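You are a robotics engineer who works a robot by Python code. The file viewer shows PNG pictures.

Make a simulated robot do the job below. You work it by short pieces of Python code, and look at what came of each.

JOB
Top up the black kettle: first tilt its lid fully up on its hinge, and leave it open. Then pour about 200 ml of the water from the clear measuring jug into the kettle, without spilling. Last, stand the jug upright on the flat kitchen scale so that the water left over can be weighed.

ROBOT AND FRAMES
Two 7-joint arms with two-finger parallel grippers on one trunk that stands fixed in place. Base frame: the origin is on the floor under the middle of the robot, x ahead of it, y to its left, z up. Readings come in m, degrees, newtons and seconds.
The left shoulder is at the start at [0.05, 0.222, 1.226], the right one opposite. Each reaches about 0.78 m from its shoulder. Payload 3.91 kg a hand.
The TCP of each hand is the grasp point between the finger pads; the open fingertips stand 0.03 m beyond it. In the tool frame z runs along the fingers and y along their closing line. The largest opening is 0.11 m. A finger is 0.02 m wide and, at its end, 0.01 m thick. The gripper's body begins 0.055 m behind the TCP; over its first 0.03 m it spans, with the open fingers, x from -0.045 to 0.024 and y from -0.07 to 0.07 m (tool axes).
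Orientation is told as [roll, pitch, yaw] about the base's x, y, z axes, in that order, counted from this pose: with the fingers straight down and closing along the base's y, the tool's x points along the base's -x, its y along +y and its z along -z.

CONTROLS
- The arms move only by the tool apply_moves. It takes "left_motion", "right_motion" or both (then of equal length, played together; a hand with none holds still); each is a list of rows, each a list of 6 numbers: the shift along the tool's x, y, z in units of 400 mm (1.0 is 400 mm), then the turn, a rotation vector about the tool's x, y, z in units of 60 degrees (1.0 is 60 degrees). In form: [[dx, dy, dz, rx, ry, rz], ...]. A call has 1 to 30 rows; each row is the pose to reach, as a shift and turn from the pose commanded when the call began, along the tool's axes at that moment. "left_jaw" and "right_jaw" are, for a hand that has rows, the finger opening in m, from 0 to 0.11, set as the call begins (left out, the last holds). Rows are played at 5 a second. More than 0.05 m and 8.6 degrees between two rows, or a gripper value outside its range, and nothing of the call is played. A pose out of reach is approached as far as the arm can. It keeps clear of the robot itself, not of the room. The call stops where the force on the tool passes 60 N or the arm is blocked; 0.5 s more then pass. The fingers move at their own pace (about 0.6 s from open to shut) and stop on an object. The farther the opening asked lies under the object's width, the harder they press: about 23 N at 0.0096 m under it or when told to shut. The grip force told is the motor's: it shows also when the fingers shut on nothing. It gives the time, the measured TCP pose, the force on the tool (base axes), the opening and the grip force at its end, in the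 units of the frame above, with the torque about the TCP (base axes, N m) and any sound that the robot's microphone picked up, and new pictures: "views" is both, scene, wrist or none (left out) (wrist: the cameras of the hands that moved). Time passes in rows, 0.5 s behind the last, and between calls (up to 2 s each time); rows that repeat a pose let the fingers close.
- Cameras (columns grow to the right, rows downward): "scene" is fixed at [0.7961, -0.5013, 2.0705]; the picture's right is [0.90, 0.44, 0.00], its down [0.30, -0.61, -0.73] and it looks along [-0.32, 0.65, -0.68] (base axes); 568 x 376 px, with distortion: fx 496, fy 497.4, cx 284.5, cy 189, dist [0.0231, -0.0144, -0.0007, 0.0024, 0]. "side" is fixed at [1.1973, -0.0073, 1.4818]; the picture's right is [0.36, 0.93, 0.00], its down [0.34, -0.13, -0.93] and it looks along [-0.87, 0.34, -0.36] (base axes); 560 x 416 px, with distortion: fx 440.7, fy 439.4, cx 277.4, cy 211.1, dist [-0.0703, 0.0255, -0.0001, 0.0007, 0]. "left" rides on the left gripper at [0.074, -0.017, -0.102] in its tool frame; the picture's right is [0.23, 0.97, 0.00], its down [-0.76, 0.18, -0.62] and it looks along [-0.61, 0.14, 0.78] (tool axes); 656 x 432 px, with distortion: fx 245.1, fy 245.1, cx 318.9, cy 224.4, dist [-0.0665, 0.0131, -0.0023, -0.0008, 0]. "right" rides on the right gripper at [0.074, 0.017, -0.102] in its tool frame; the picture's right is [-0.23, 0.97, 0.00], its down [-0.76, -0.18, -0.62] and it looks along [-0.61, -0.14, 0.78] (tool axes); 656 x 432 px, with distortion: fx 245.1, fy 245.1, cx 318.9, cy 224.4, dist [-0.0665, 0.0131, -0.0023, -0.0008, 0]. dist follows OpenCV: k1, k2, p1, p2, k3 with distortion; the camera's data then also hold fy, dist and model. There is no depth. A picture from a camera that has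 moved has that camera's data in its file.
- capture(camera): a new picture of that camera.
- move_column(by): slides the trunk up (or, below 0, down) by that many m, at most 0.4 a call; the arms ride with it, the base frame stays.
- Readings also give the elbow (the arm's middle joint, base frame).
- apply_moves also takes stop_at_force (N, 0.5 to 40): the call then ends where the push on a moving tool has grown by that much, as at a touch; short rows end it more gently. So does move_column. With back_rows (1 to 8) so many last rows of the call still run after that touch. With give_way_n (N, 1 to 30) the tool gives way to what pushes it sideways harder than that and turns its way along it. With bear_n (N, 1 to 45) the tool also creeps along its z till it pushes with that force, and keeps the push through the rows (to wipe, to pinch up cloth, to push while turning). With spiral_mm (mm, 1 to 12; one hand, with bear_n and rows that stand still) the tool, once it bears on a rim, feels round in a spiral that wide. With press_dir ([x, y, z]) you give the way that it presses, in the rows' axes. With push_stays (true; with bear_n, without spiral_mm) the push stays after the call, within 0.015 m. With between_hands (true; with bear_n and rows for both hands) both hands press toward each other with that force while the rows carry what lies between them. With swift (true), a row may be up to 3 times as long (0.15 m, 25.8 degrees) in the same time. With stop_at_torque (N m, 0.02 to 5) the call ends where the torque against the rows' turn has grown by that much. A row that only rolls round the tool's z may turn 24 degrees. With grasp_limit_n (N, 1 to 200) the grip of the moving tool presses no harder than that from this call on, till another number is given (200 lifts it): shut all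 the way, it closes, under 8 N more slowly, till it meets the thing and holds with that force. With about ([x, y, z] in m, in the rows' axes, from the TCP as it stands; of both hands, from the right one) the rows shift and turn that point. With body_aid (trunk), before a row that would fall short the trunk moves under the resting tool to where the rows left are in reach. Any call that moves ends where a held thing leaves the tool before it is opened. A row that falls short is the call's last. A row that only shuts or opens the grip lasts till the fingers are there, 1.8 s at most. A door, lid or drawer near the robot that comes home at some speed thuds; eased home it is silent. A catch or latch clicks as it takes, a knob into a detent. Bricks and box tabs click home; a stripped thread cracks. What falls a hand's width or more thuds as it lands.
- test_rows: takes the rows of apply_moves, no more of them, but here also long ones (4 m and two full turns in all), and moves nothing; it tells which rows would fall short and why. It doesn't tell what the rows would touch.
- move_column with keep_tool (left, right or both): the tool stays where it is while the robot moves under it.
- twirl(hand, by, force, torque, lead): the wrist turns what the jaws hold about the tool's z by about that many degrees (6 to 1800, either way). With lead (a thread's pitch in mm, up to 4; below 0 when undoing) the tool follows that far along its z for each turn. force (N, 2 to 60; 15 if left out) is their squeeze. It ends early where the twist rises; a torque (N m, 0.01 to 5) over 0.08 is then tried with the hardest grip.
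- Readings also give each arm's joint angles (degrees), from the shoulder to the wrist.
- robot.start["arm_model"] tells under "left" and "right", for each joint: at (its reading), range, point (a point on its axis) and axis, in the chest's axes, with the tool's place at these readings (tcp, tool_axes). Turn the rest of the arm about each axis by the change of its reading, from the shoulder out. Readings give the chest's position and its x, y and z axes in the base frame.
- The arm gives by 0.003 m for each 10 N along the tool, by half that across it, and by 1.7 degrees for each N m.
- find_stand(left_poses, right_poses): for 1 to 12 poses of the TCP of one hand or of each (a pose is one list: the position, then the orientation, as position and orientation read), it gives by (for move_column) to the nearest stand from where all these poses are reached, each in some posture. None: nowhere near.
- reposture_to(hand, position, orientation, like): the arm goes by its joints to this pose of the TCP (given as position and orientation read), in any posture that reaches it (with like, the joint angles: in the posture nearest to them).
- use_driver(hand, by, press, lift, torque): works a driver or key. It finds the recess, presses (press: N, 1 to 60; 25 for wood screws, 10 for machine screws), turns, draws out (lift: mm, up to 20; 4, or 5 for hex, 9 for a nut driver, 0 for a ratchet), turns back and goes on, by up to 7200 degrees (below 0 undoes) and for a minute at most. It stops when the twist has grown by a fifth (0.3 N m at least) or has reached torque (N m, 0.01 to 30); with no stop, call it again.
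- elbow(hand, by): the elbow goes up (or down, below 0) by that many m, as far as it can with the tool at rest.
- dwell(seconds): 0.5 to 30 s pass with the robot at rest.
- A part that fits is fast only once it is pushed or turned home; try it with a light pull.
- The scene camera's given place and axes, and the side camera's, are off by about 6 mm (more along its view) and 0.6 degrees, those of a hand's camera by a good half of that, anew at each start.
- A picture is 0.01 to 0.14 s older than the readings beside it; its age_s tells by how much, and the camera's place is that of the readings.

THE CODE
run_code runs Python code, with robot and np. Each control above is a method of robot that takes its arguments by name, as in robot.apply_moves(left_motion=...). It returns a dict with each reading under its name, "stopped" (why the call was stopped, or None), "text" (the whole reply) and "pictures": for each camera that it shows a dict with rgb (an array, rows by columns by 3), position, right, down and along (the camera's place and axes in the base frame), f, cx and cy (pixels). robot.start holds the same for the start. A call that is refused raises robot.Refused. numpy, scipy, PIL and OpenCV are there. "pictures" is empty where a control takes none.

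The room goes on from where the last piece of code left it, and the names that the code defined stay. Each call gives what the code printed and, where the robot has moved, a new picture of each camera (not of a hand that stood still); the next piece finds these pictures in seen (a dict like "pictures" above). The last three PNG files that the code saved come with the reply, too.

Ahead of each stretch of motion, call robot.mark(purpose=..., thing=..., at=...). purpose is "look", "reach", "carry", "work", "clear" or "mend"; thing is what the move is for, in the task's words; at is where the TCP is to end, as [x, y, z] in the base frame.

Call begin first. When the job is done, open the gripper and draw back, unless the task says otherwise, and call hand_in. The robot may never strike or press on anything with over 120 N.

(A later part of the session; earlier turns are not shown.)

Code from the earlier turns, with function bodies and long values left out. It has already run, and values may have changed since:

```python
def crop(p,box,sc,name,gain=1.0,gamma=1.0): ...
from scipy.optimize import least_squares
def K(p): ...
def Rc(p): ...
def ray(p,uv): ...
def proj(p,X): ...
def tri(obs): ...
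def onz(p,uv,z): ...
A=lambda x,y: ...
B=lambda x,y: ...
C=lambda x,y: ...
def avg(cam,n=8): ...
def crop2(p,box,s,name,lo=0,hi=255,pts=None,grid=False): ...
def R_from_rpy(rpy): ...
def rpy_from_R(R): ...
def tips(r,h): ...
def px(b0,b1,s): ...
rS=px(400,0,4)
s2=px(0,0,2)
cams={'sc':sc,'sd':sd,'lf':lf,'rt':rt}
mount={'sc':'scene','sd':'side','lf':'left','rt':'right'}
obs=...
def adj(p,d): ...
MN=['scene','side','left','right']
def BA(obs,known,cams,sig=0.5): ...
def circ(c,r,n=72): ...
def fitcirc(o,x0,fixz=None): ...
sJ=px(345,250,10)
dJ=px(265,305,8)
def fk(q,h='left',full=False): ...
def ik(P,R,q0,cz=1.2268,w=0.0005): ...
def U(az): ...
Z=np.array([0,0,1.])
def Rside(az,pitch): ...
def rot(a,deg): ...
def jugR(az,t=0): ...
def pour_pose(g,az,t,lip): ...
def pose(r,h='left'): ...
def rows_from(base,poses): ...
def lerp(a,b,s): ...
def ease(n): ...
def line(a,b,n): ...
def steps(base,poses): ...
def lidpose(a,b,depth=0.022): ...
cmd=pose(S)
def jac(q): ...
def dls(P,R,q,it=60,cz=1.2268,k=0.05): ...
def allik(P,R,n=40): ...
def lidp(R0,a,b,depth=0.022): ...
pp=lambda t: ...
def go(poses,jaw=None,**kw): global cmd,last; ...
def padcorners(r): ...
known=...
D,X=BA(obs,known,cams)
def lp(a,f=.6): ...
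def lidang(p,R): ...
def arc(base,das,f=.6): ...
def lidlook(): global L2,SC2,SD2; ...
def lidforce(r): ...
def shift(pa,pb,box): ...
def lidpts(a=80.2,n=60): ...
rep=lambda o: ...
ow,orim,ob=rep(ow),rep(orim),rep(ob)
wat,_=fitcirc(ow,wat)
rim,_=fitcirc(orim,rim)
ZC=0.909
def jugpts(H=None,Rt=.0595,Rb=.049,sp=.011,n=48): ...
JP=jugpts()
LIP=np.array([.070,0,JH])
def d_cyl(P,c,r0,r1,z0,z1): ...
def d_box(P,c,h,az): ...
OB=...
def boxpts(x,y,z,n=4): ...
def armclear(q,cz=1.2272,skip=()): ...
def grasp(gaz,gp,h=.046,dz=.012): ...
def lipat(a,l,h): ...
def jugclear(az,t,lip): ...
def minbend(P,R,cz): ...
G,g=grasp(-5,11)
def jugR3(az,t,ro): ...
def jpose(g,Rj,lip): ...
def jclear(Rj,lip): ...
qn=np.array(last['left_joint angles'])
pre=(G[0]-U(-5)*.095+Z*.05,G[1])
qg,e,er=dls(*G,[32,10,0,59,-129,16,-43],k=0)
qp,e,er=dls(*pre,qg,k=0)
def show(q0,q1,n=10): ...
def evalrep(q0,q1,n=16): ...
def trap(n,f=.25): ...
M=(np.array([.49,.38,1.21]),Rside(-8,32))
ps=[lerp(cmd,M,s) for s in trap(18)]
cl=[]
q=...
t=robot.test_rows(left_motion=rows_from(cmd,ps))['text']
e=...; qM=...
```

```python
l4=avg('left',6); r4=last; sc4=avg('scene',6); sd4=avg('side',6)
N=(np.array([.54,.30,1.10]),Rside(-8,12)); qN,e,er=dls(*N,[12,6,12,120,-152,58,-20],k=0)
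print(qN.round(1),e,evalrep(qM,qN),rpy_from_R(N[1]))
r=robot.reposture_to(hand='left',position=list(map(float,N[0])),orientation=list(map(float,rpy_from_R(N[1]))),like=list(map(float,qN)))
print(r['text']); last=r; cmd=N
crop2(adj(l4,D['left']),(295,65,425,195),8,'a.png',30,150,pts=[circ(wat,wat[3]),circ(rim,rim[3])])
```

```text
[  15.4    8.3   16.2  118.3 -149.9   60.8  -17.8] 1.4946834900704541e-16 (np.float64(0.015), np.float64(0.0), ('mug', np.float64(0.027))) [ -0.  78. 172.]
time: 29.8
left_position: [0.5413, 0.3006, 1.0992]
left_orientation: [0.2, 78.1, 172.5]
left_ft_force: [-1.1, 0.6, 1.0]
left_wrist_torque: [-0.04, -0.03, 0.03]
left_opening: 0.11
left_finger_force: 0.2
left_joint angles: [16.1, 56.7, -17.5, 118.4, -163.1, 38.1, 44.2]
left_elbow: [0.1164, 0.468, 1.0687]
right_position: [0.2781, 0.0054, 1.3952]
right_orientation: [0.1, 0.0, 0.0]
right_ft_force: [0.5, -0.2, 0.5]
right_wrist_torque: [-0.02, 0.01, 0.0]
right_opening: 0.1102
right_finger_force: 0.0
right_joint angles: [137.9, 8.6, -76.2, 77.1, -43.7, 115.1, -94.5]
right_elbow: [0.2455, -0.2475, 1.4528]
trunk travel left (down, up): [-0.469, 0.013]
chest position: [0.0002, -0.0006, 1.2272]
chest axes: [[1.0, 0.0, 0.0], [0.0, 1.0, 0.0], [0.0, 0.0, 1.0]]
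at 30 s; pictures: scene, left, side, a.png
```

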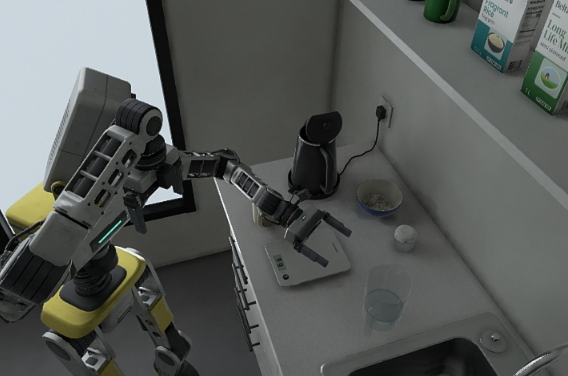

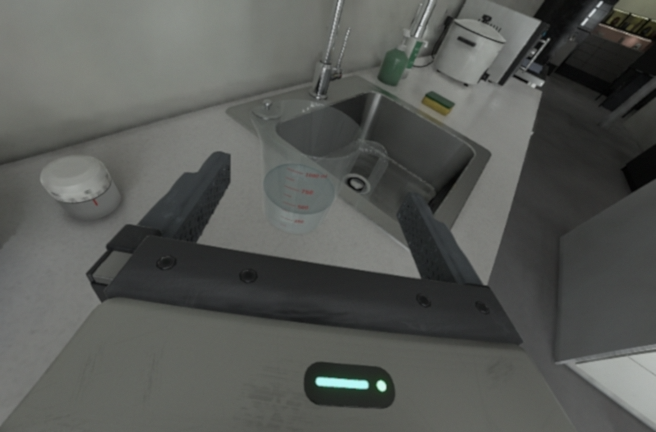

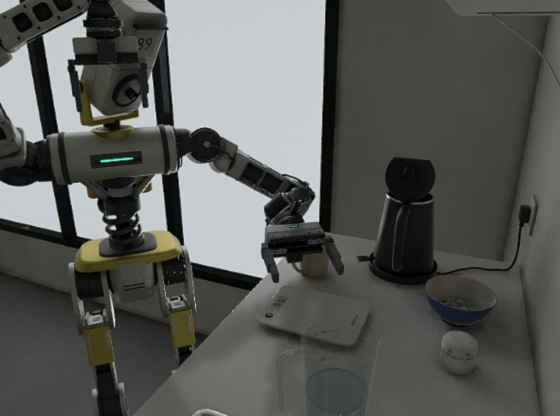

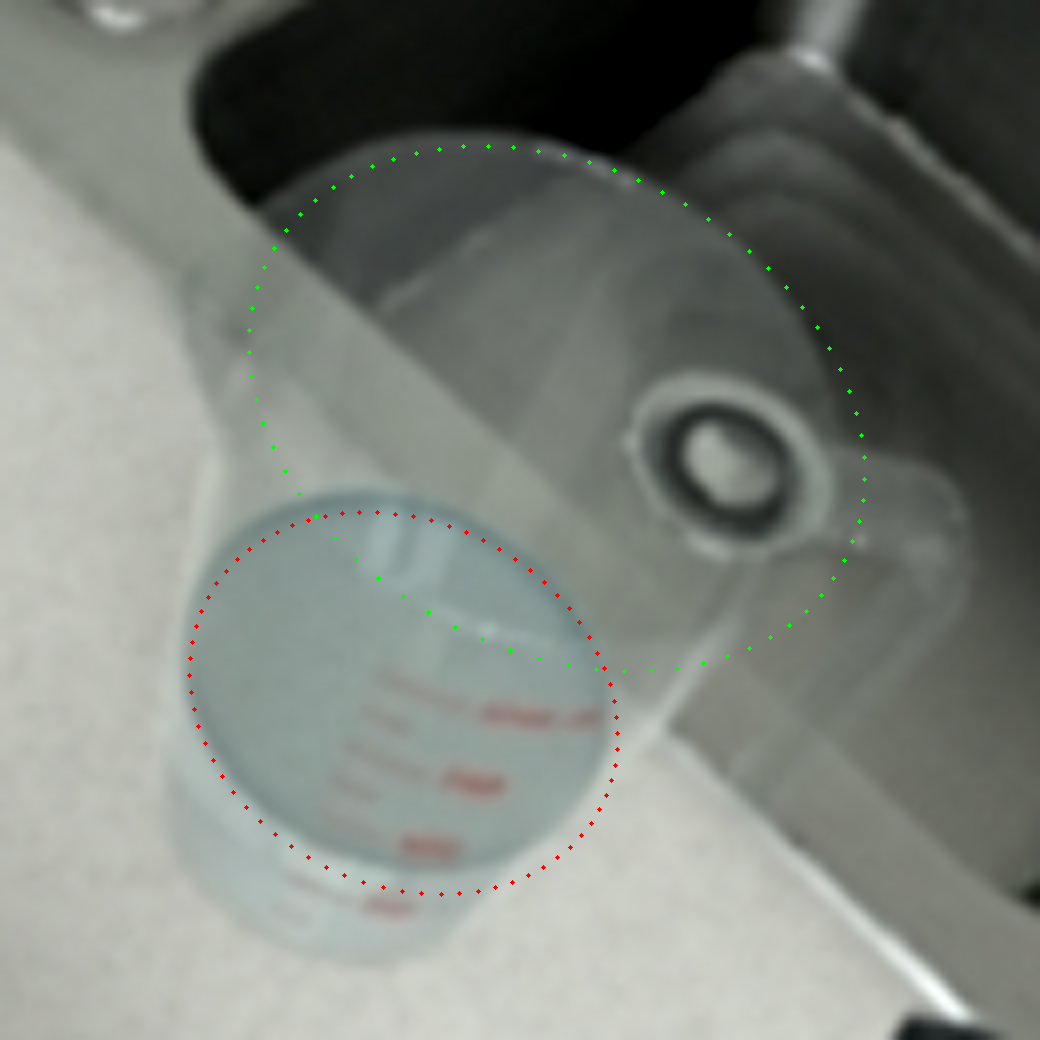

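```python
l5=avg('left',6); r5=last; L5=adj(l5,D['left'])
crop2(L5,(235,85,405,245),6,'a.png',20,140,pts=[circ(wat,wat[3]),circ(rim,rim[3])])
qn=np.array(last['left_joint angles'])
def sim(ps,q,k=0.0,pr=True,skip=('jug',),it=14):
    for P,R in ps:
        q,e,er=dls(P,R,q,it,k=k)
        if pr: print(P.round(3),q.round(),round(e,4),(fk(q,full=True)[2][3]+Z*1.2272).round(3),armclear(q,skip=skip))
    return q
pre=(G[0]-U(-5)*.075+Z*.015,G[1])
app=[lerp(cmd,pre,s) for s in np.linspace(0,1,7)[1:]]+[lerp(pre,G,.5),G]
for k in(0,.03): 
    print(k); sim(app,qn,k)
print(robot.test_rows(left_motion=rows_from(cmd,app))['text'])
PAZ=53;RO=-8
def pp(t,a=-.02,l=.022,h=.032): return jpose(g,jugR3(PAZ,t,RO),lipat(a,l,h))
up=(G[0]+np.array([-.03,0,.12]),G[1])
st=pp(0,-.09,.022,.12);print(st[0])
seq=[pre,G,up]+[lerp(up,st,s) for s in(.25,.5,.75,1)]+[pp(30,-.06,.022,.07),pp(55),pp(65),pp(75),pp(82)]
print(robot.test_rows(left_motion=rows_from(cmd,seq))['text'])
```

```text
0
[0.554 0.298 1.079] [  16.   51.  -17.  114. -164.   36.   40.] 0.0011 [0.12  0.45  1.048] ('mug', np.float64(0.03))
[0.568 0.295 1.057] [  15.   44.  -15.  110. -164.   35.   33.] 0.0017 [0.125 0.425 1.022] ('mug', np.float64(0.014))
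[0.581 0.293 1.036] [  15.   37.  -13.  105. -164.   32.   25.] 0.0014 [0.131 0.399 1.001] ('mug', np.float64(0.001))
[0.595 0.29  1.015] [  15.   32.  -12.   99. -164.   30.   19.] 0.0009 [0.137 0.375 0.986] ('mug', np.float64(-0.005))
[0.609 0.288 0.994] [  16.   27.  -11.   94. -164.   26.   14.] 0.0005 [0.144 0.354 0.977] ('mug', np.float64(0.0))
[0.623 0.286 0.972] [  18.   24.  -11.   87. -164.   22.   10.] 0.0002 [0.153 0.338 0.972] ('mug', np.float64(0.01))
[0.66  0.282 0.965] [  26.   22.  -14.   76. -163.   18.    9.] 0.0 [0.188 0.329 0.985] ('mug', np.float64(0.012))
[0.697 0.279 0.957] [  34.   20.  -20.   62. -160.   12.    7.] 0.0 [0.224 0.319 1.005] ('counter', np.float64(0.013))
0.03
[0.554 0.298 1.079] [  16.   51.  -17.  114. -164.   36.   39.] 0.0005 [0.12  0.449 1.046] ('mug', np.float64(0.029))
[0.568 0.295 1.057] [  15.   43.  -15.  110. -164.   35.   32.] 0.001 [0.125 0.423 1.02 ] ('mug', np.float64(0.013))
[0.581 0.293 1.036] [  15.   37.  -13.  105. -164.   32.   24.] 0.0007 [0.13  0.397 0.999] ('mug', np.float64(0.001))
[0.595 0.29  1.015] [  15.   31.  -12.   99. -164.   30.   18.] 0.0003 [0.136 0.373 0.985] ('mug', np.float64(-0.005))
[0.609 0.288 0.994] [  16.   27.  -11.   94. -164.   26.   13.] 0.0 [0.144 0.353 0.976] ('mug', np.float64(0.001))
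[0.623 0.286 0.972] [  18.   23.  -10.   87. -163.   22.    9.] 0.0 [0.153 0.335 0.971] ('mug', np.float64(0.012))
[0.66  0.282 0.965] [  25.   20.  -12.   76. -160.   19.    4.] 0.0 [0.187 0.322 0.982] ('mug', np.float64(0.017))
[0.697 0.279 0.957] [  34.   19.  -16.   62. -155.   13.   -0.] 0.0 [0.224 0.312 1.002] ('counter', np.float64(0.013))
every row is in reach
[0.1968 0.5934 1.1413]
every row is in reach
at 30 s; pictures: scene, side, a.png
```

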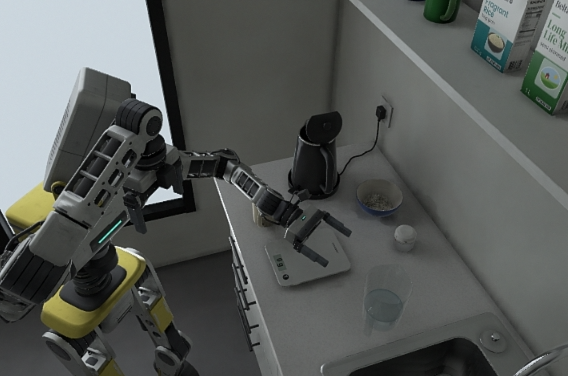

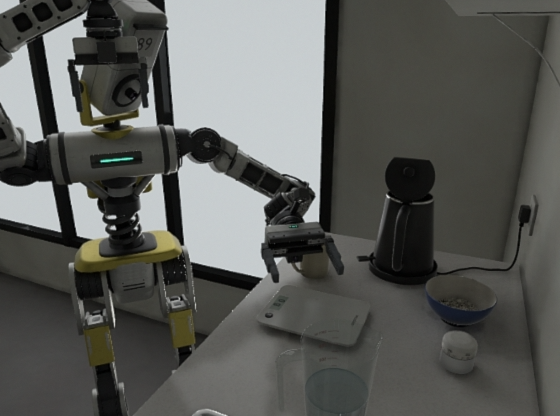

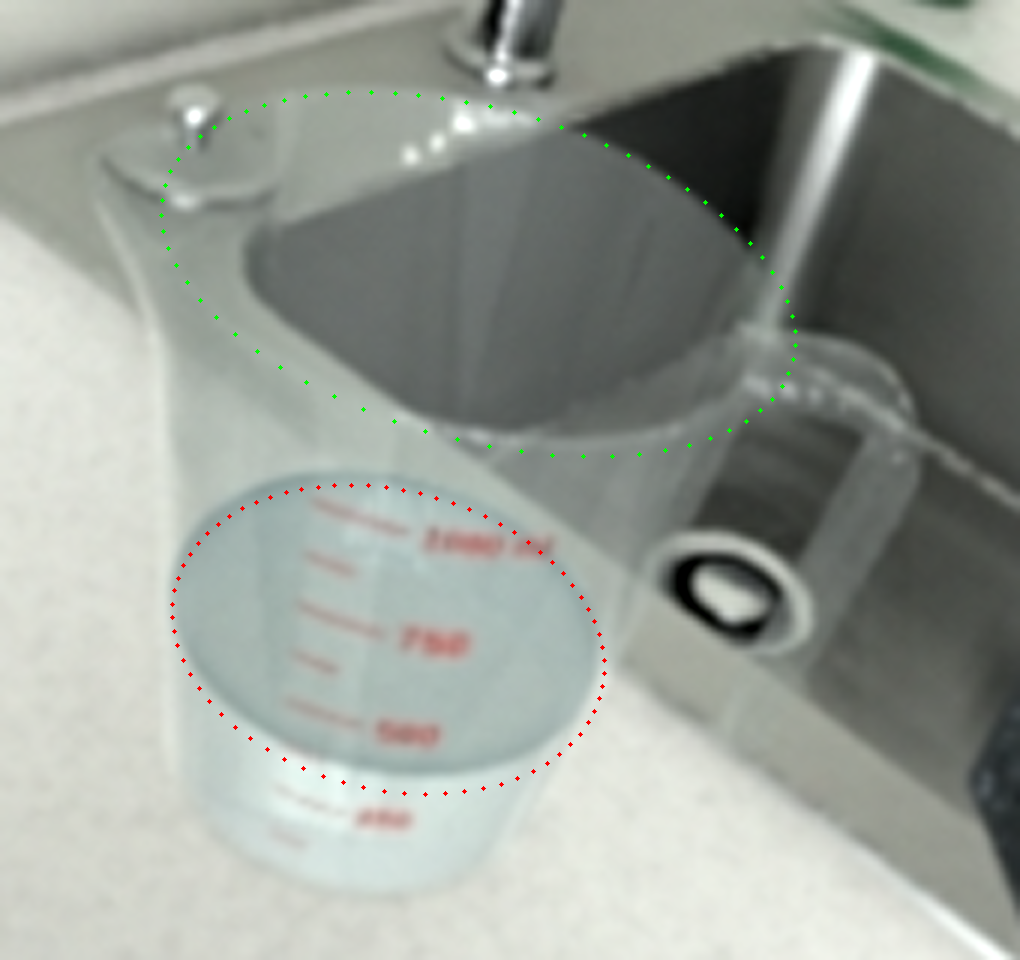

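```python
j5=px(235,85,6); j4=px(295,65,8)
cams.update({'l4':l4,'l5':l5}); mount.update({'l4':'left','l5':'left'})
nm=lambda o:[('sc' if p['f']>480 else 'sd',uv) for p,uv in o]
cobs={'water':nm(ow)+[('l5',j5(*q)) for q in[(172,590),(215,510),(340,468),(470,497),(560,565),(598,645),(565,725),(420,775),(300,752),(205,680)]]+[('l4',j4(*q)) for q in[(185,660),(230,545),(370,490),(500,530),(585,625),(607,715),(560,820),(430,872),(300,828),(205,740)]],
'rim':nm(orim)+[('l5',j5(*q)) for q in[(385,90),(620,147),(700,198),(770,280),(700,420),(600,439),(480,437)]]+[('l4',j4(*q)) for q in[(380,143),(470,128),(570,150),(700,210),(800,310),(845,420),(490,632)]]}
def BA2(obs,known,cobs,c0,cams,sig=0.5):
    names=list(obs); X0=np.array([tri([(cams[c],uv) for c,uv in obs[n]])[0] for n in names]); cn=list(cobs); hc=[c for c in cams if mount[c] in('left','right')]
    n1=24+X0.size; n2=n1+4*len(cn)
    def cc_(x):
        Dd={m:x[6*i:6*i+6] for i,m in enumerate(MN)}
        return Dd,{c:adj(p,Dd[mount[c]]+(x[n2+6*hc.index(c):n2+6*hc.index(c)+6] if c in hc else 0)) for c,p in cams.items()}
    def res(x):
        Dd,cc=cc_(x); Xx=x[24:n1].reshape(-1,3); r=[]
        for m in MN:
            k=1 if m in('scene','side') else 0.55
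            r+=list(Dd[m][:3]/(np.array([.004,.004,.007])*k))+list(Dd[m][3:]/(np.radians(.4)*k))
        r+=list((x[n2:].reshape(-1,6)/np.r_[[.0007]*3,[np.radians(.12)]*3]).ravel())
        for n,Xi in zip(names,Xx):
            for c,uv in obs[n]: r+=list((proj(cc[c],Xi)[0]-uv)/sig)
        for c,uv,Xi in known: r+=list((proj(cc[c],Xi)[0]-uv)/0.8)
        for n,ci in zip(cn,x[n1:n2].reshape(-1,4)):
            for c,uv in cobs[n]:
                P=onz(cc[c],uv,ci[2]); r.append((np.linalg.norm(P[:2]-ci[:2])-ci[3])/np.linalg.norm(P-cc[c]['position'])*cc[c]['f']/(.7 if n=='water' else 1.2))
        return np.array(r)
    x0=np.r_[np.concatenate([D[m] for m in MN]),X0.ravel(),np.ravel(c0),np.zeros(6*len(hc))]
    s=least_squares(res,x0,loss='soft_l1',f_scale=2,x_scale=.003,max_nfev=15)
    Dd,cc=cc_(s.x)
    for m in MN: print(m,Dd[m][:3]*1000,np.degrees(Dd[m][3:]))
    print('cost',s.cost,len(s.fun))
    return Dd,dict(zip(names,s.x[24:n1].reshape(-1,3))),dict(zip(cn,s.x[n1:n2].reshape(-1,4))),cc
obs['plugknob']=[('sc',s2(989,673)),('l5',j5(193,108)),('l4',(310.5,49.5))]
D2,X2,CC,cc=BA2(obs,known,cobs,[wat,rim],cams); print(CC,X2)
w_,r_=CC['water'],CC['rim']
crop2(cc['l5'],(235,85,405,245),6,'a.png',20,140,pts=[circ(w_,w_[3]),circ(r_,r_[3]),X2['plugknob']])
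crop2(cc['l4'],(295,40,425,195),7,'b.png',30,150,pts=[circ(w_,w_[3]),circ(r_,r_[3]),X2['plugknob']])
crop2(cc['l5'],(250,140,350,240),10,'c.png',85,140)
```

```text
scene [ 0.3483 -1.8021 -7.2042] [ 0.2376 -0.3079  0.4764]
side [-0.3925 -0.931   5.2413] [-0.0099  0.0093 -0.0843]
left [-1.366   0.1467 -1.3402] [ 0.287  -0.0656 -0.1769]
right [-0.6861 -0.8372 -1.3406] [-0.1316  0.0345  0.1448]
cost 25.029853859993985 233
{'water': array([0.7117, 0.2799, 0.9613, 0.0503]), 'rim': array([0.7107, 0.279 , 1.0557, 0.0592])} {'knob': array([0.3255, 0.6922, 1.1469]), 'sw1': array([0.291 , 0.5659, 0.9503]), 'sw2': array([0.313 , 0.5602, 0.9497]), 'btn': array([0.4321, 0.2658, 0.9299]), 'logo': array([0.5161, 0.4299, 0.9295]), 'zero': array([0.3876, 0.3133, 0.9304]), 'corner': array([0.0005, 0.5626, 0.9091]), 'plug': array([0.4663, 0.9443, 1.081 ]), 'hinge': array([0.3769, 0.6401, 1.1225]), 'plugknob': array([0.9901, 0.3358, 0.936 ])}
at 30 s; pictures: a.png, b.png, c.png
```

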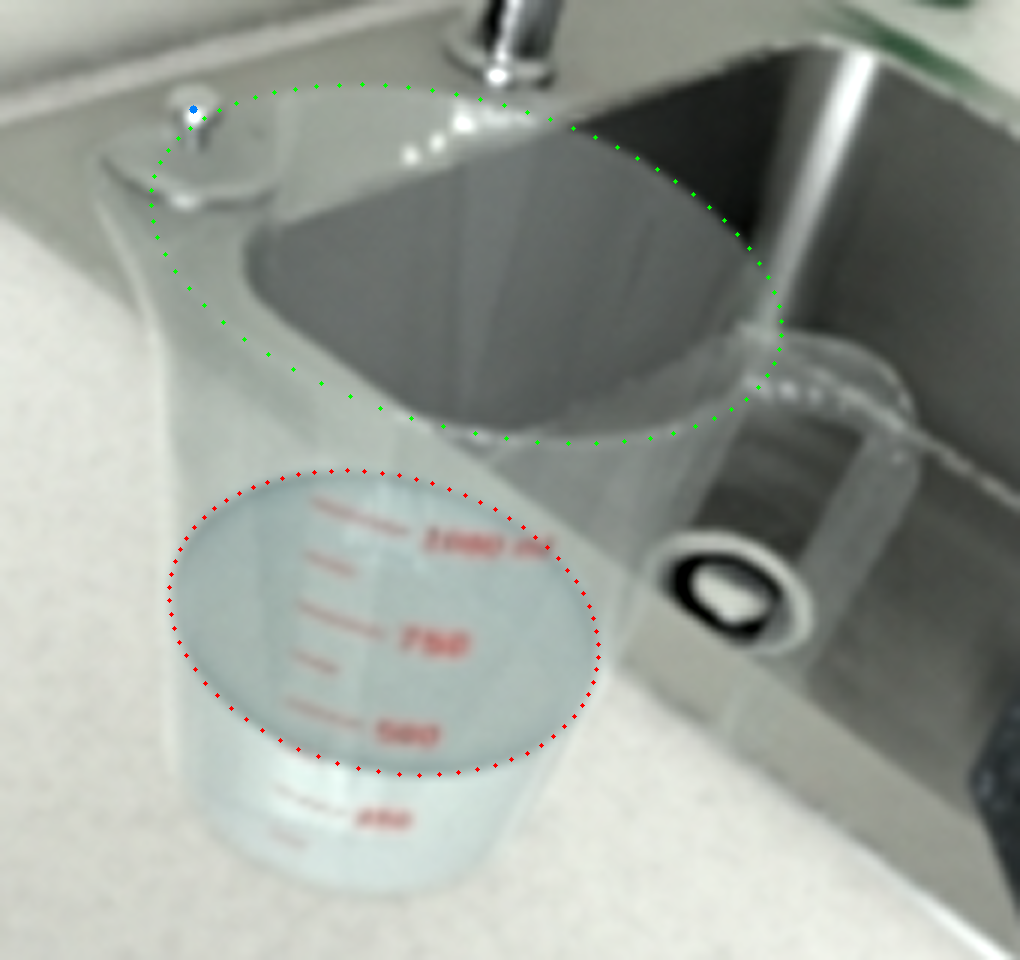

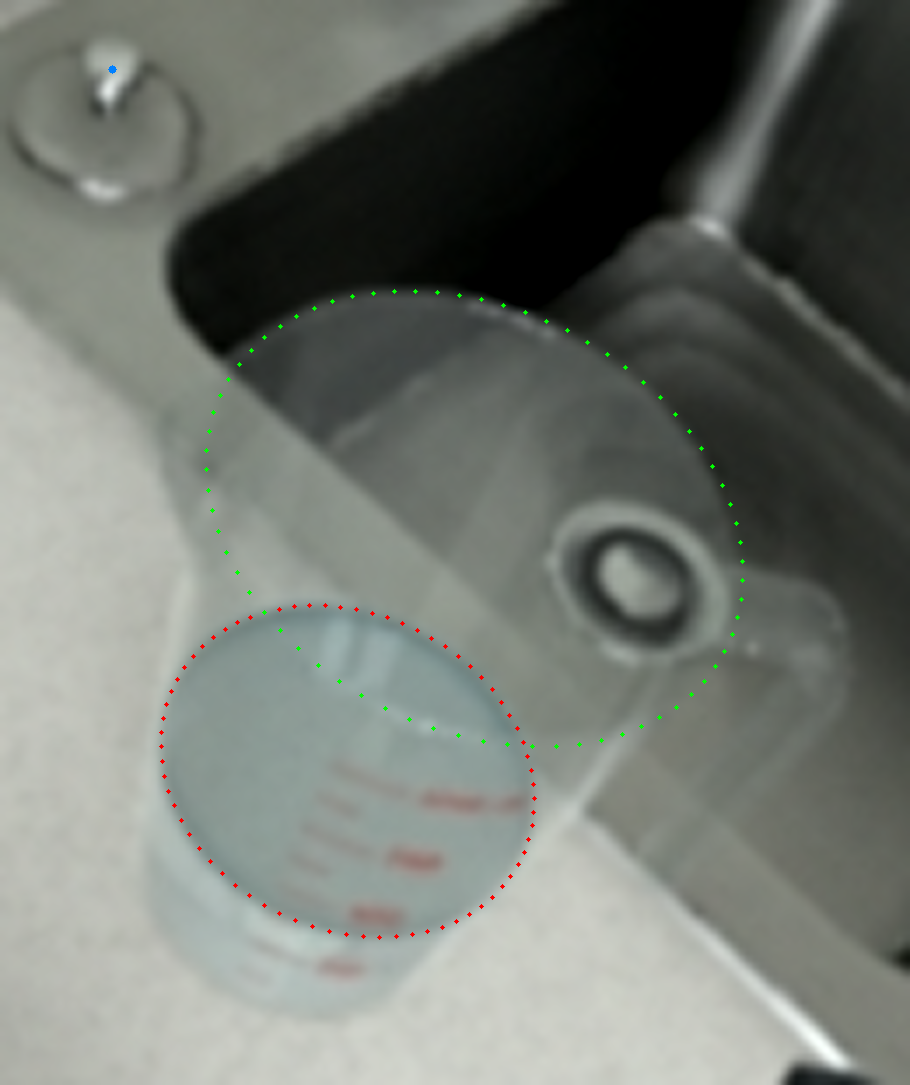

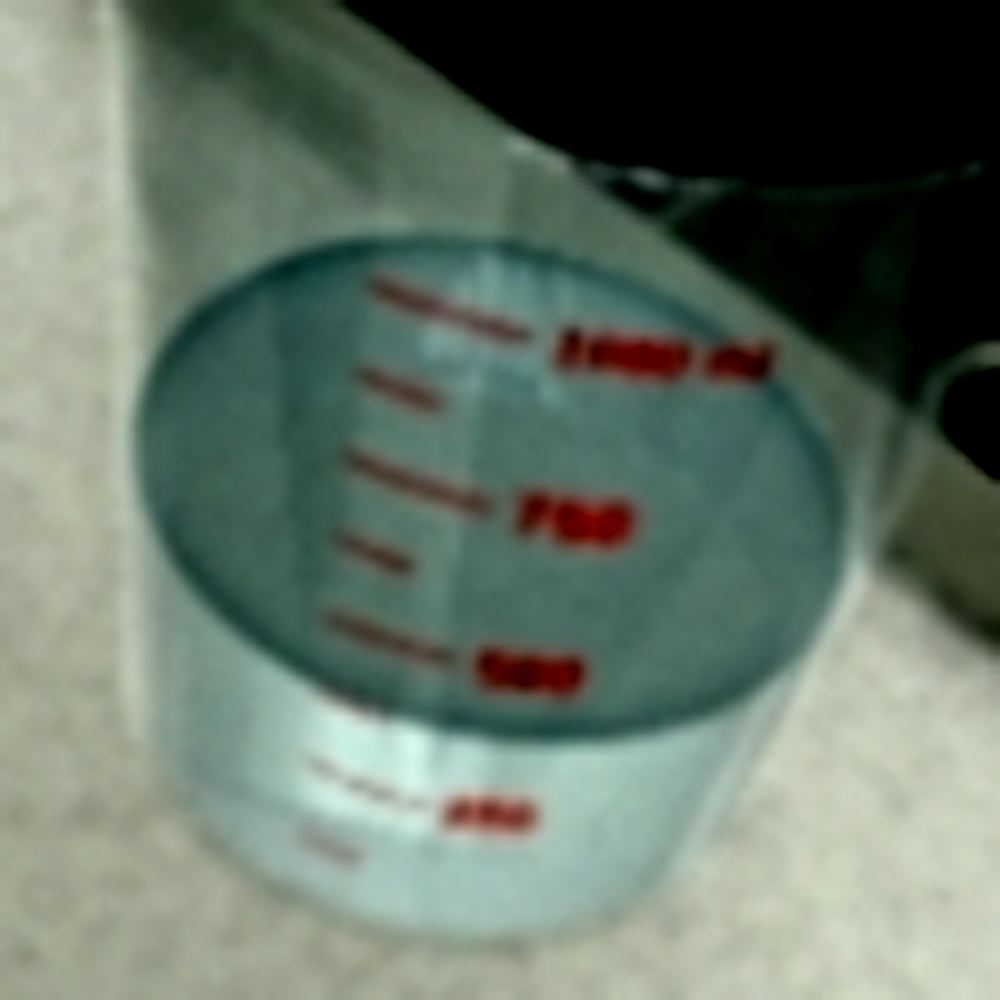

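```python
D=D2; wat,rim=CC['water'],CC['rim']; SC,SD=cc['sc'],cc['sd']
JC=np.array([.7113,.2797,.909]); JH=rim[2]-ZC; LIP=np.array([.071,0,JH]); JP=jugpts()
for z in(1.052,1.0557): 
    a=np.array([onz(cc['l5'],j5(95,150),z),onz(cc['l4'],j4(175,275),z),onz(SC,sJ(535,138),z)])-JC; print(np.hypot(a[:,0],a[:,1]),np.degrees(np.arctan2(a[:,1],a[:,0])))
a=tri([(SC,sJ(228,868)),(SD,dJ(130,852))])[0]-JC;print(a,np.degrees(np.arctan2(-a[1],-a[0])))
G,g=grasp(-5,11,.042,.014)
r=robot.elbow(hand='left',by=-0.09); print(r['stopped'],r['left_elbow'],r['left_joint angles'],r['left_position']); last=r
pre=(G[0]-U(-5)*.056+Z*.008,G[1])
def bez(a,c,b,ss):
    return [((1-s)**2*a[0]+2*s*(1-s)*np.array(c)+s*s*b[0],lerp(a,b,s)[1]) for s in ss]
ps=bez(cmd,pre[0]-U(-5)*.035+Z*.025,pre,trap(13,.35)); print(steps(cmd,ps))
sim(ps[::2],np.array(last['left_joint angles']),0.02,skip=())
print(robot.test_rows(left_motion=rows_from(cmd,ps+[G]))['text'])
```

```text
[0.0719 0.0701 0.0737] [75.911  77.1877 88.0909]
[0.07   0.0701 0.0706] [81.4095 80.3452 87.76  ]
[-0.0085 -0.0924  0.0302] 84.74758022814093
None [0.1215, 0.3791, 0.9812] [11.3, 31.6, 2.3, 118.3, -151.6, 48.4, 8.5] [0.5412, 0.3009, 1.099]
(np.float64(0.021942942761847578), np.float64(0.3252344308951681))
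[0.542 0.3   1.096] [  11.   31.    2.  118. -152.   48.    8.] 0.0 [0.12  0.377 0.982] ('mug', np.float64(0.027))
[0.559 0.297 1.069] [  12.   28.    0.  112. -153.   43.    6.] 0.0 [0.122 0.364 0.975] ('mug', np.float64(0.016))
[0.582 0.293 1.032] [  13.   25.   -2.  104. -155.   36.    3.] 0.0 [0.13  0.347 0.968] ('mug', np.float64(0.007))
[0.604 0.29  1.002] [  15.   22.   -4.   96. -156.   30.   -0.] 0.0 [0.141 0.333 0.965] ('mug', np.float64(0.01))
[0.623 0.288 0.979] [  18.   20.   -5.   88. -156.   25.   -3.] 0.0 [0.154 0.321 0.965] ('mug', np.float64(0.018))
[0.637 0.286 0.966] [  20.   18.   -6.   82. -155.   22.   -6.] 0.0 [0.165 0.312 0.967] ('scale', np.float64(0.013))
[0.642 0.286 0.962] [  21.   17.   -5.   80. -155.   21.   -7.] 0.0 [0.169 0.308 0.967] ('scale', np.float64(0.013))
every row is in reach
at 31 s; pictures: scene, side
```

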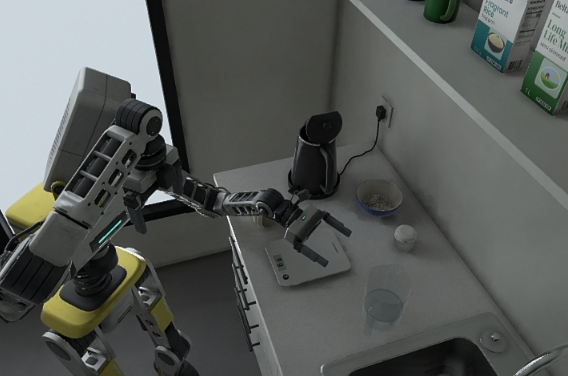

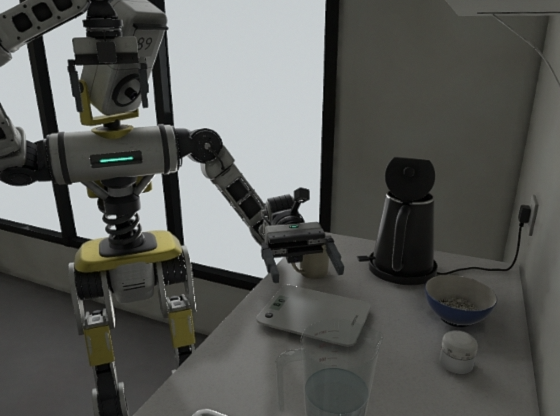

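```python
print('mug handle',tri([(SD,B(207,402)),(cc['lf'],C(363,208)),(cc['rt'],rS(480,170))]))
ps=bez(cmd,[.622,.275,1.045],pre,trap(14,.35)); print(steps(cmd,ps))
q=np.array(last['left_joint angles']);cl=[]
for P,R in ps:
    q,e,er=dls(P,R,q,12,k=0.0); cl.append(armclear(q))
print(cl)
if min(c[1] for c in cl)>0.011:
    r=go(ps); print(r['left_elbow'],armclear(np.array(r['left_joint angles'])))
    l6=avg('left',6); r6=r; L6=adj(l6,D['left'])
    crop2(L6,(170,0,500,260),3.5,'a.png',20,150,pts=[circ(wat,wat[3]),circ(rim,rim[3]),padcorners(r)])
```

```text
mug handle (array([0.2855, 0.38  , 0.9695]), [array([-0.1,  0.4]), array([-0.6, -0.2]), array([ 1.6, -0.5])])
(np.float64(0.017432604784090495), np.float64(0.3021300052501153))
[('mug', np.float64(0.028)), ('mug', np.float64(0.025)), ('mug', np.float64(0.02)), ('mug', np.float64(0.015)), ('mug', np.float64(0.012)), ('mug', np.float64(0.011)), ('mug', np.float64(0.011)), ('mug', np.float64(0.012)), ('mug', np.float64(0.013)), ('jug', np.float64(0.015)), ('jug', np.float64(0.014)), ('jug', np.float64(0.013)), ('jug', np.float64(0.014)), ('jug', np.float64(0.014))]
at 31 s; pictures: none, as the robot has not moved
```

```python
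r=go(ps); print(r['left_elbow'],armclear(np.array(r['left_joint angles'])))
l6=avg('left',6); r6=r; L6=adj(l6,D['left'])
crop2(L6,(170,0,500,260),3.5,'a.png',20,150,pts=[circ(wat,wat[3]),circ(rim,rim[3]),padcorners(r)])
```

```text
t 34.0 stop None pos [0.6405 0.2862 0.9619] err mm [-1.3  0.4  0.2] deg [-0.   0.2 -0.1] F [-0.6, 0.3, 0.6] T [-0.02, 0.01, -0.03] open 0.11 0.2 q [20.6, 16.8, -5.1, 80.7, -154.0, 21.7, -8.2]
{"left joints allow a turn about the tool's z of": [180.0, -150.0]}
[0.1689, 0.3068, 0.9671] ('jug', np.float64(0.013))
at 34 s; pictures: scene, left, side, a.png
```

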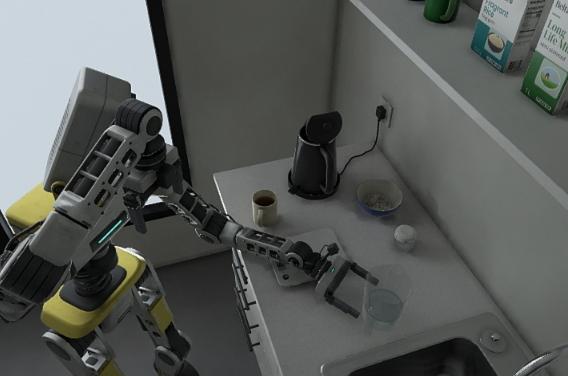

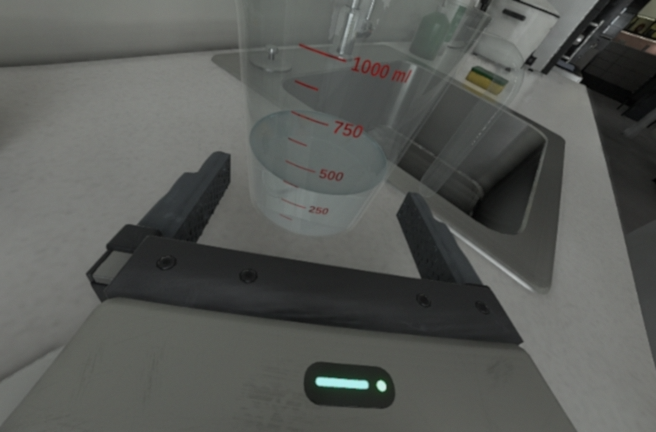

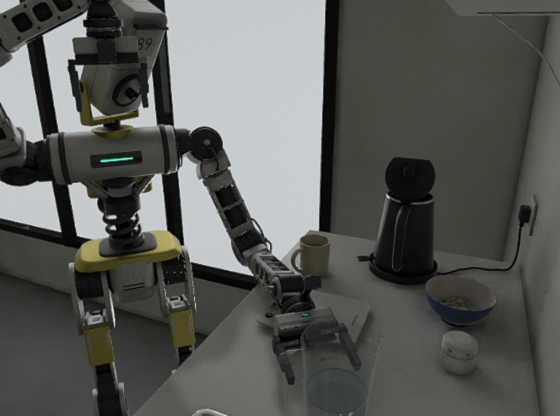

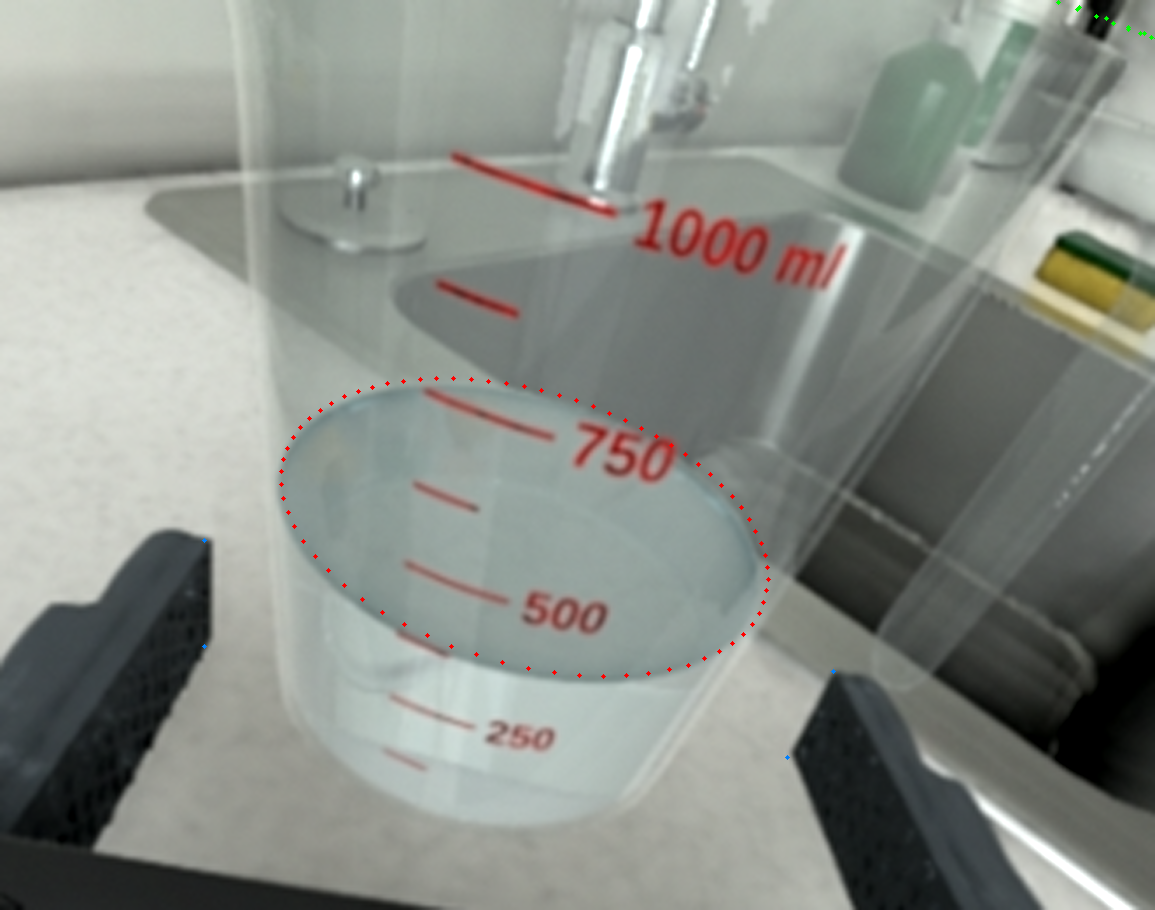

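```python
crop2(L6,(205,90,315,245),7,'a.png',70,140,pts=[padcorners(r6)])
crop2(L6,(320,90,450,245),7,'b.png',50,140,pts=[padcorners(r6)])
crop2(L6,(400,0,580,200),5,'c.png',20,140)
print(pose(r6)[1].T@(l6['position']-pose(r6)[0]),Rc(l6)@pose(r6)[1])
```

```text
[ 0.0746 -0.0166 -0.1006] [[ 0.2273  0.9738 -0.0029]
 [-0.761   0.1758 -0.6244]
 [-0.6076  0.1441  0.7811]]
at 34 s; pictures: a.png, b.png, c.png
```

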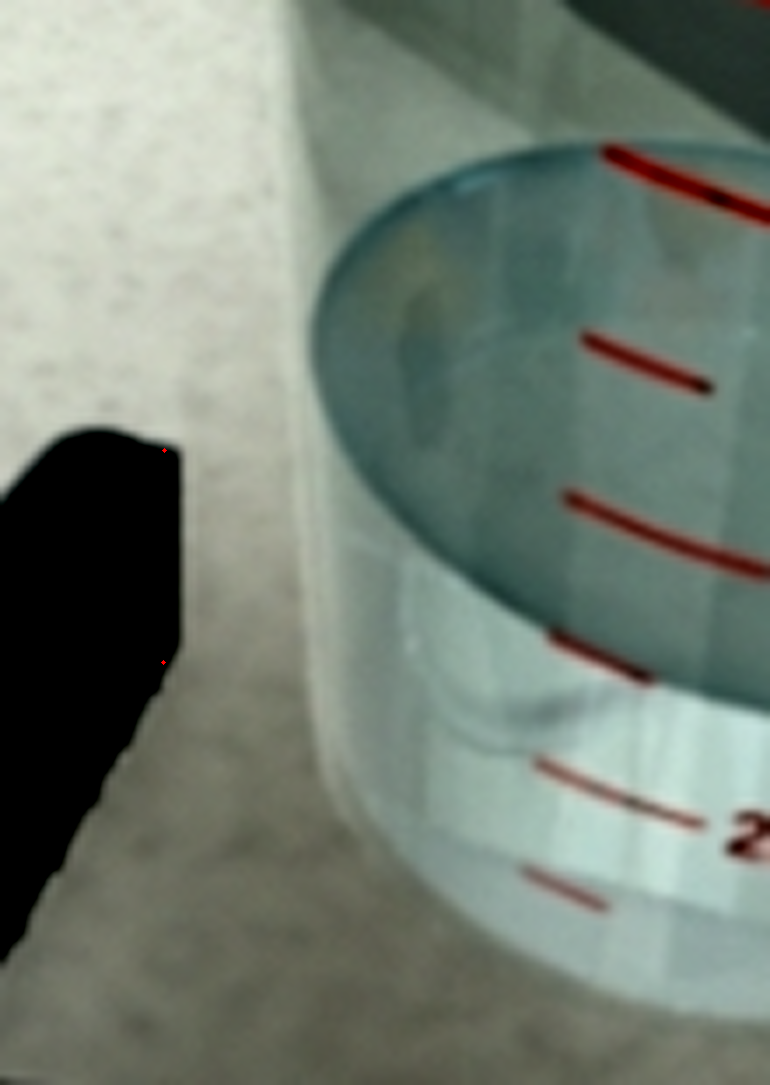

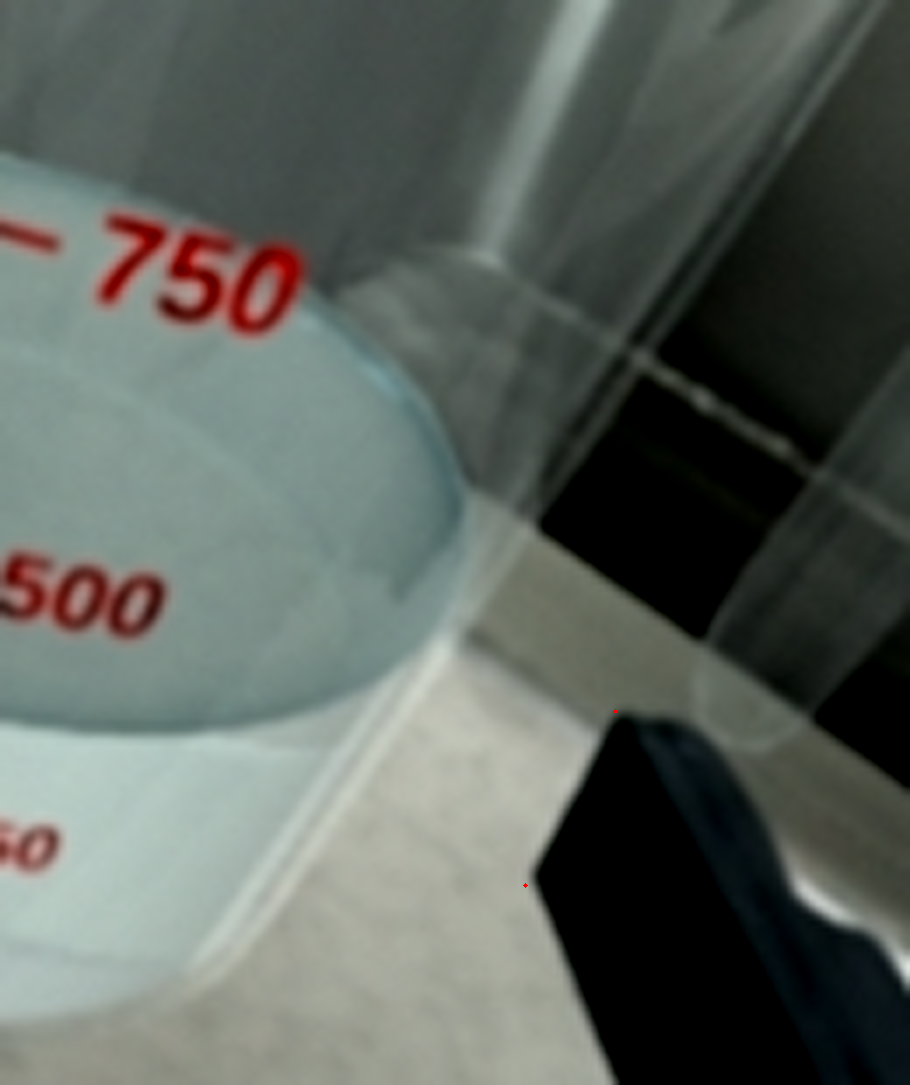

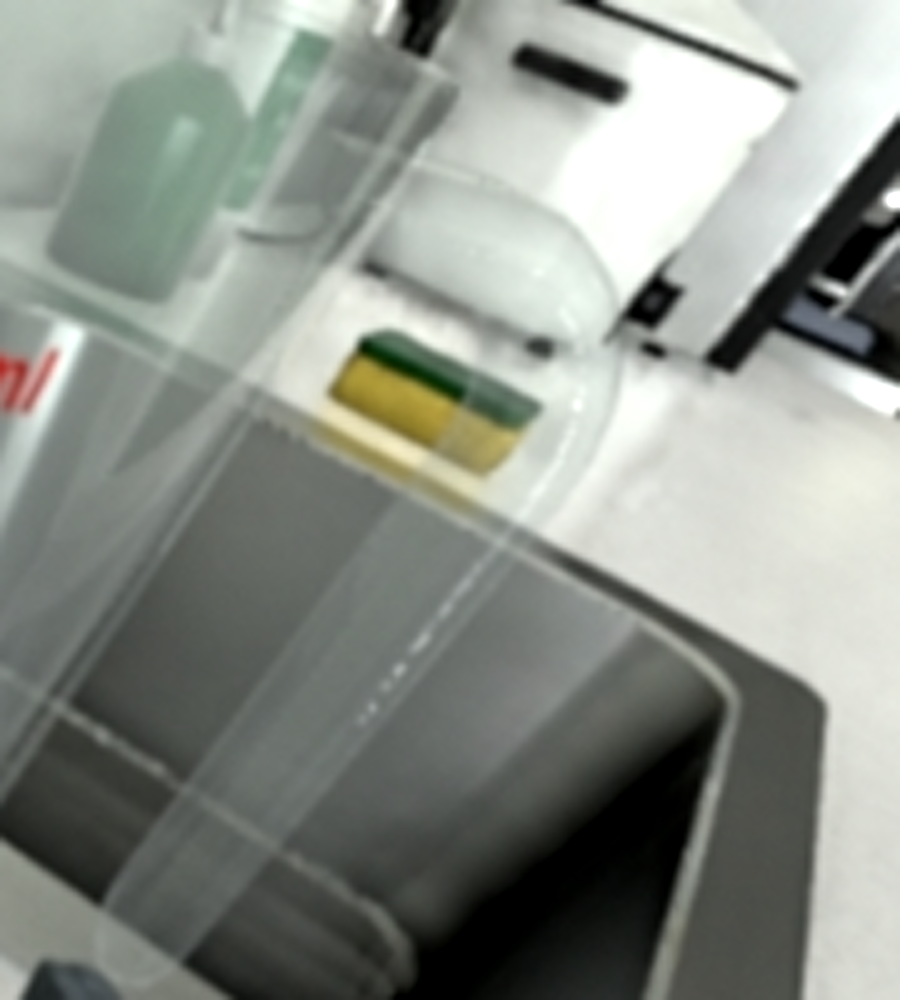

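```python
a6=px(205,90,7);b6=px(320,90,7);c6=px(400,0,5);f6=px(170,0,3.5)
sil=[a6(272,10),a6(283,250),a6(292,450),a6(303,650),a6(309,730),f6(231,10),f6(244,200),b6(893,5),b6(770,187),b6(620,410),b6(545,518),b6(440,680),b6(330,843),b6(255,947),c6(255,422),c6(440,125)]
wpts=[a6(309,345),a6(345,245),a6(450,170),a6(600,143),a6(370,495),a6(480,595),a6(720,705),b6(60,168),b6(350,330),b6(440,425),b6(468,510),b6(420,660),b6(300,720),b6(150,737)]
def conedist(p,uv,c,r0,k):
    o,d=ray(p,uv); t=np.linspace(.05,.3,1000); Q=o+t[:,None]*d
    return (np.linalg.norm(Q[:,:2]-c,axis=1)-(r0+k*(Q[:,2]-.96))).min()
def res(x):
    return [conedist(L6,uv,x[:2],x[2],x[3])/.0004 for uv in sil]+[(np.linalg.norm(onz(L6,uv,x[4])[:2]-x[:2])-x[5])/.0005 for uv in wpts]+[(x[5]-.0503)/.0002,(x[0]-JC[0])/.002,(x[4]-wat[2])/.002]
s=least_squares(res,[JC[0],JC[1],.0525,.07,.961,.0503],x_scale=.001);print(s.x,s.fun.round(1)); jf=s.x
pcs=padcorners(r6); uvp=[a6(183,650),a6(181,448),b6(534,878),b6(618,712)]
s2_=least_squares(lambda d:np.r_[(proj(L6,pcs+d)-np.array(uvp)).ravel(),d/.002],np.zeros(3),x_scale=.001);print('finger offset',s2_.x,s2_.fun.round(1))
tcp6=pose(r6)[0]+s2_.x
rel=np.r_[jf[:2],0]-tcp6*[1,1,0]; print('ahead',rel@U(-5),'left',rel@U(85))
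print('handle tip',tri([(SC,sJ(228,868)),(SD,dJ(130,852)),(L6,b6(748,735))]))
mk=[f6(455,155),f6(440,283),f6(428,391),f6(416,484),f6(407,564),f6(399,633),f6(392,696),f6(386,751)]
def oncone(p,uv,c,r0,k):
    o,d=ray(p,uv); t=np.linspace(.03,.3,5000); Q=o+t[:,None]*d
    f=np.linalg.norm(Q[:,:2]-c,axis=1)-(r0+k*(Q[:,2]-.96)); return Q[np.argmax(f<0)]
MK=np.array([oncone(L6,uv,jf[:2],jf[2]+.0002,jf[3]) for uv in mk]);print(MK[:,2]-jf[4],np.degrees(np.arctan2(MK[:,1]-jf[1],MK[:,0]-jf[0])))
```

```text
[0.7109 0.2806 0.0525 0.0661 0.9599 0.0503] [-2.3 -1.4 -0.2  1.   1.1  0.5  0.2  1.3  0.8  0.4 -0.2  0.3  0.1 -1.2  0.6 -1.  -0.1 -0.3  0.4 -0.8  0.2  0.4  0.2  2.7 -2.4  0.1 -1.   0.4  0.1 -0.4 -0.2
 -0.2 -0.7]
finger offset [ 0.0012 -0.0012 -0.0003] [-0.5  1.1  0.1 -0.2 -0.4  0.1  0.5 -0.8  0.6 -0.6 -0.2]
ahead 0.06931349494733237 left 0.0016401758268877623
handle tip (array([0.7017, 0.1867, 0.9386]), [array([-0.5, -0.1]), array([-0.9,  0.1]), array([-2.1, -1.8])])
[ 0.0703  0.0574  0.0444  0.0307  0.0168  0.0026 -0.0127 -0.0285] [151.4766 151.5303 151.654  151.5127 151.5411 151.5195 151.546  151.5734]
at 34 s; pictures: none, as the robot has not moved
```

```python
p0,R0=cmd; ss=trap(13,.2)
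sm=lambda x:(lambda y:y*y*(3-2*y))(np.clip(x,0,1))
ps=[(p0+U(-5)*.0556*s+(U(85)*.0016-Z*.008)*sm(s/.45),R0) for s in ss]
r=go(ps+[ps[-1]]*3,stop_at_force=2.5); print(r['left_elbow'])
l7=avg('left',4); r7=r; L7=adj(l7,D['left']); SD7=adj(avg('side',4),D['side']); SC7=adj(avg('scene',4),D['scene'])
crop2(L7,(130,0,530,300),3,'a.png',20,150,pts=[circ([*jf[:2],jf[4]],jf[5]),padcorners(r)])
crop2(SD7,(265,305,405,416),8,'b.png',20,130,pts=[circ(wat,wat[3])])
crop2(SC7,(330,250,425,345),10,'c.png',20,130,pts=[circ(wat,wat[3])])
```

```text
t 37.4 stop None pos [0.6968 0.2828 0.9545] err mm [-0.6  0.3  0.8] deg [-0.   0.5 -0.2] F [-1.3, 0.1, -1.5] T [0.0, 0.05, -0.01] open 0.11 0.0 q [33.2, 16.7, -12.1, 61.5, -148.0, 14.2, -11.7]
{'left_mean force': [-0.75, 0.53, -1.6], 'right_mean force': [0.52, 0.11, -0.05], "left joints allow a turn about the tool's z of": [190.0, -290.0]}
[0.2229, 0.3038, 0.9975]
at 37 s; pictures: scene, left, side, a.png, b.png, c.png
```

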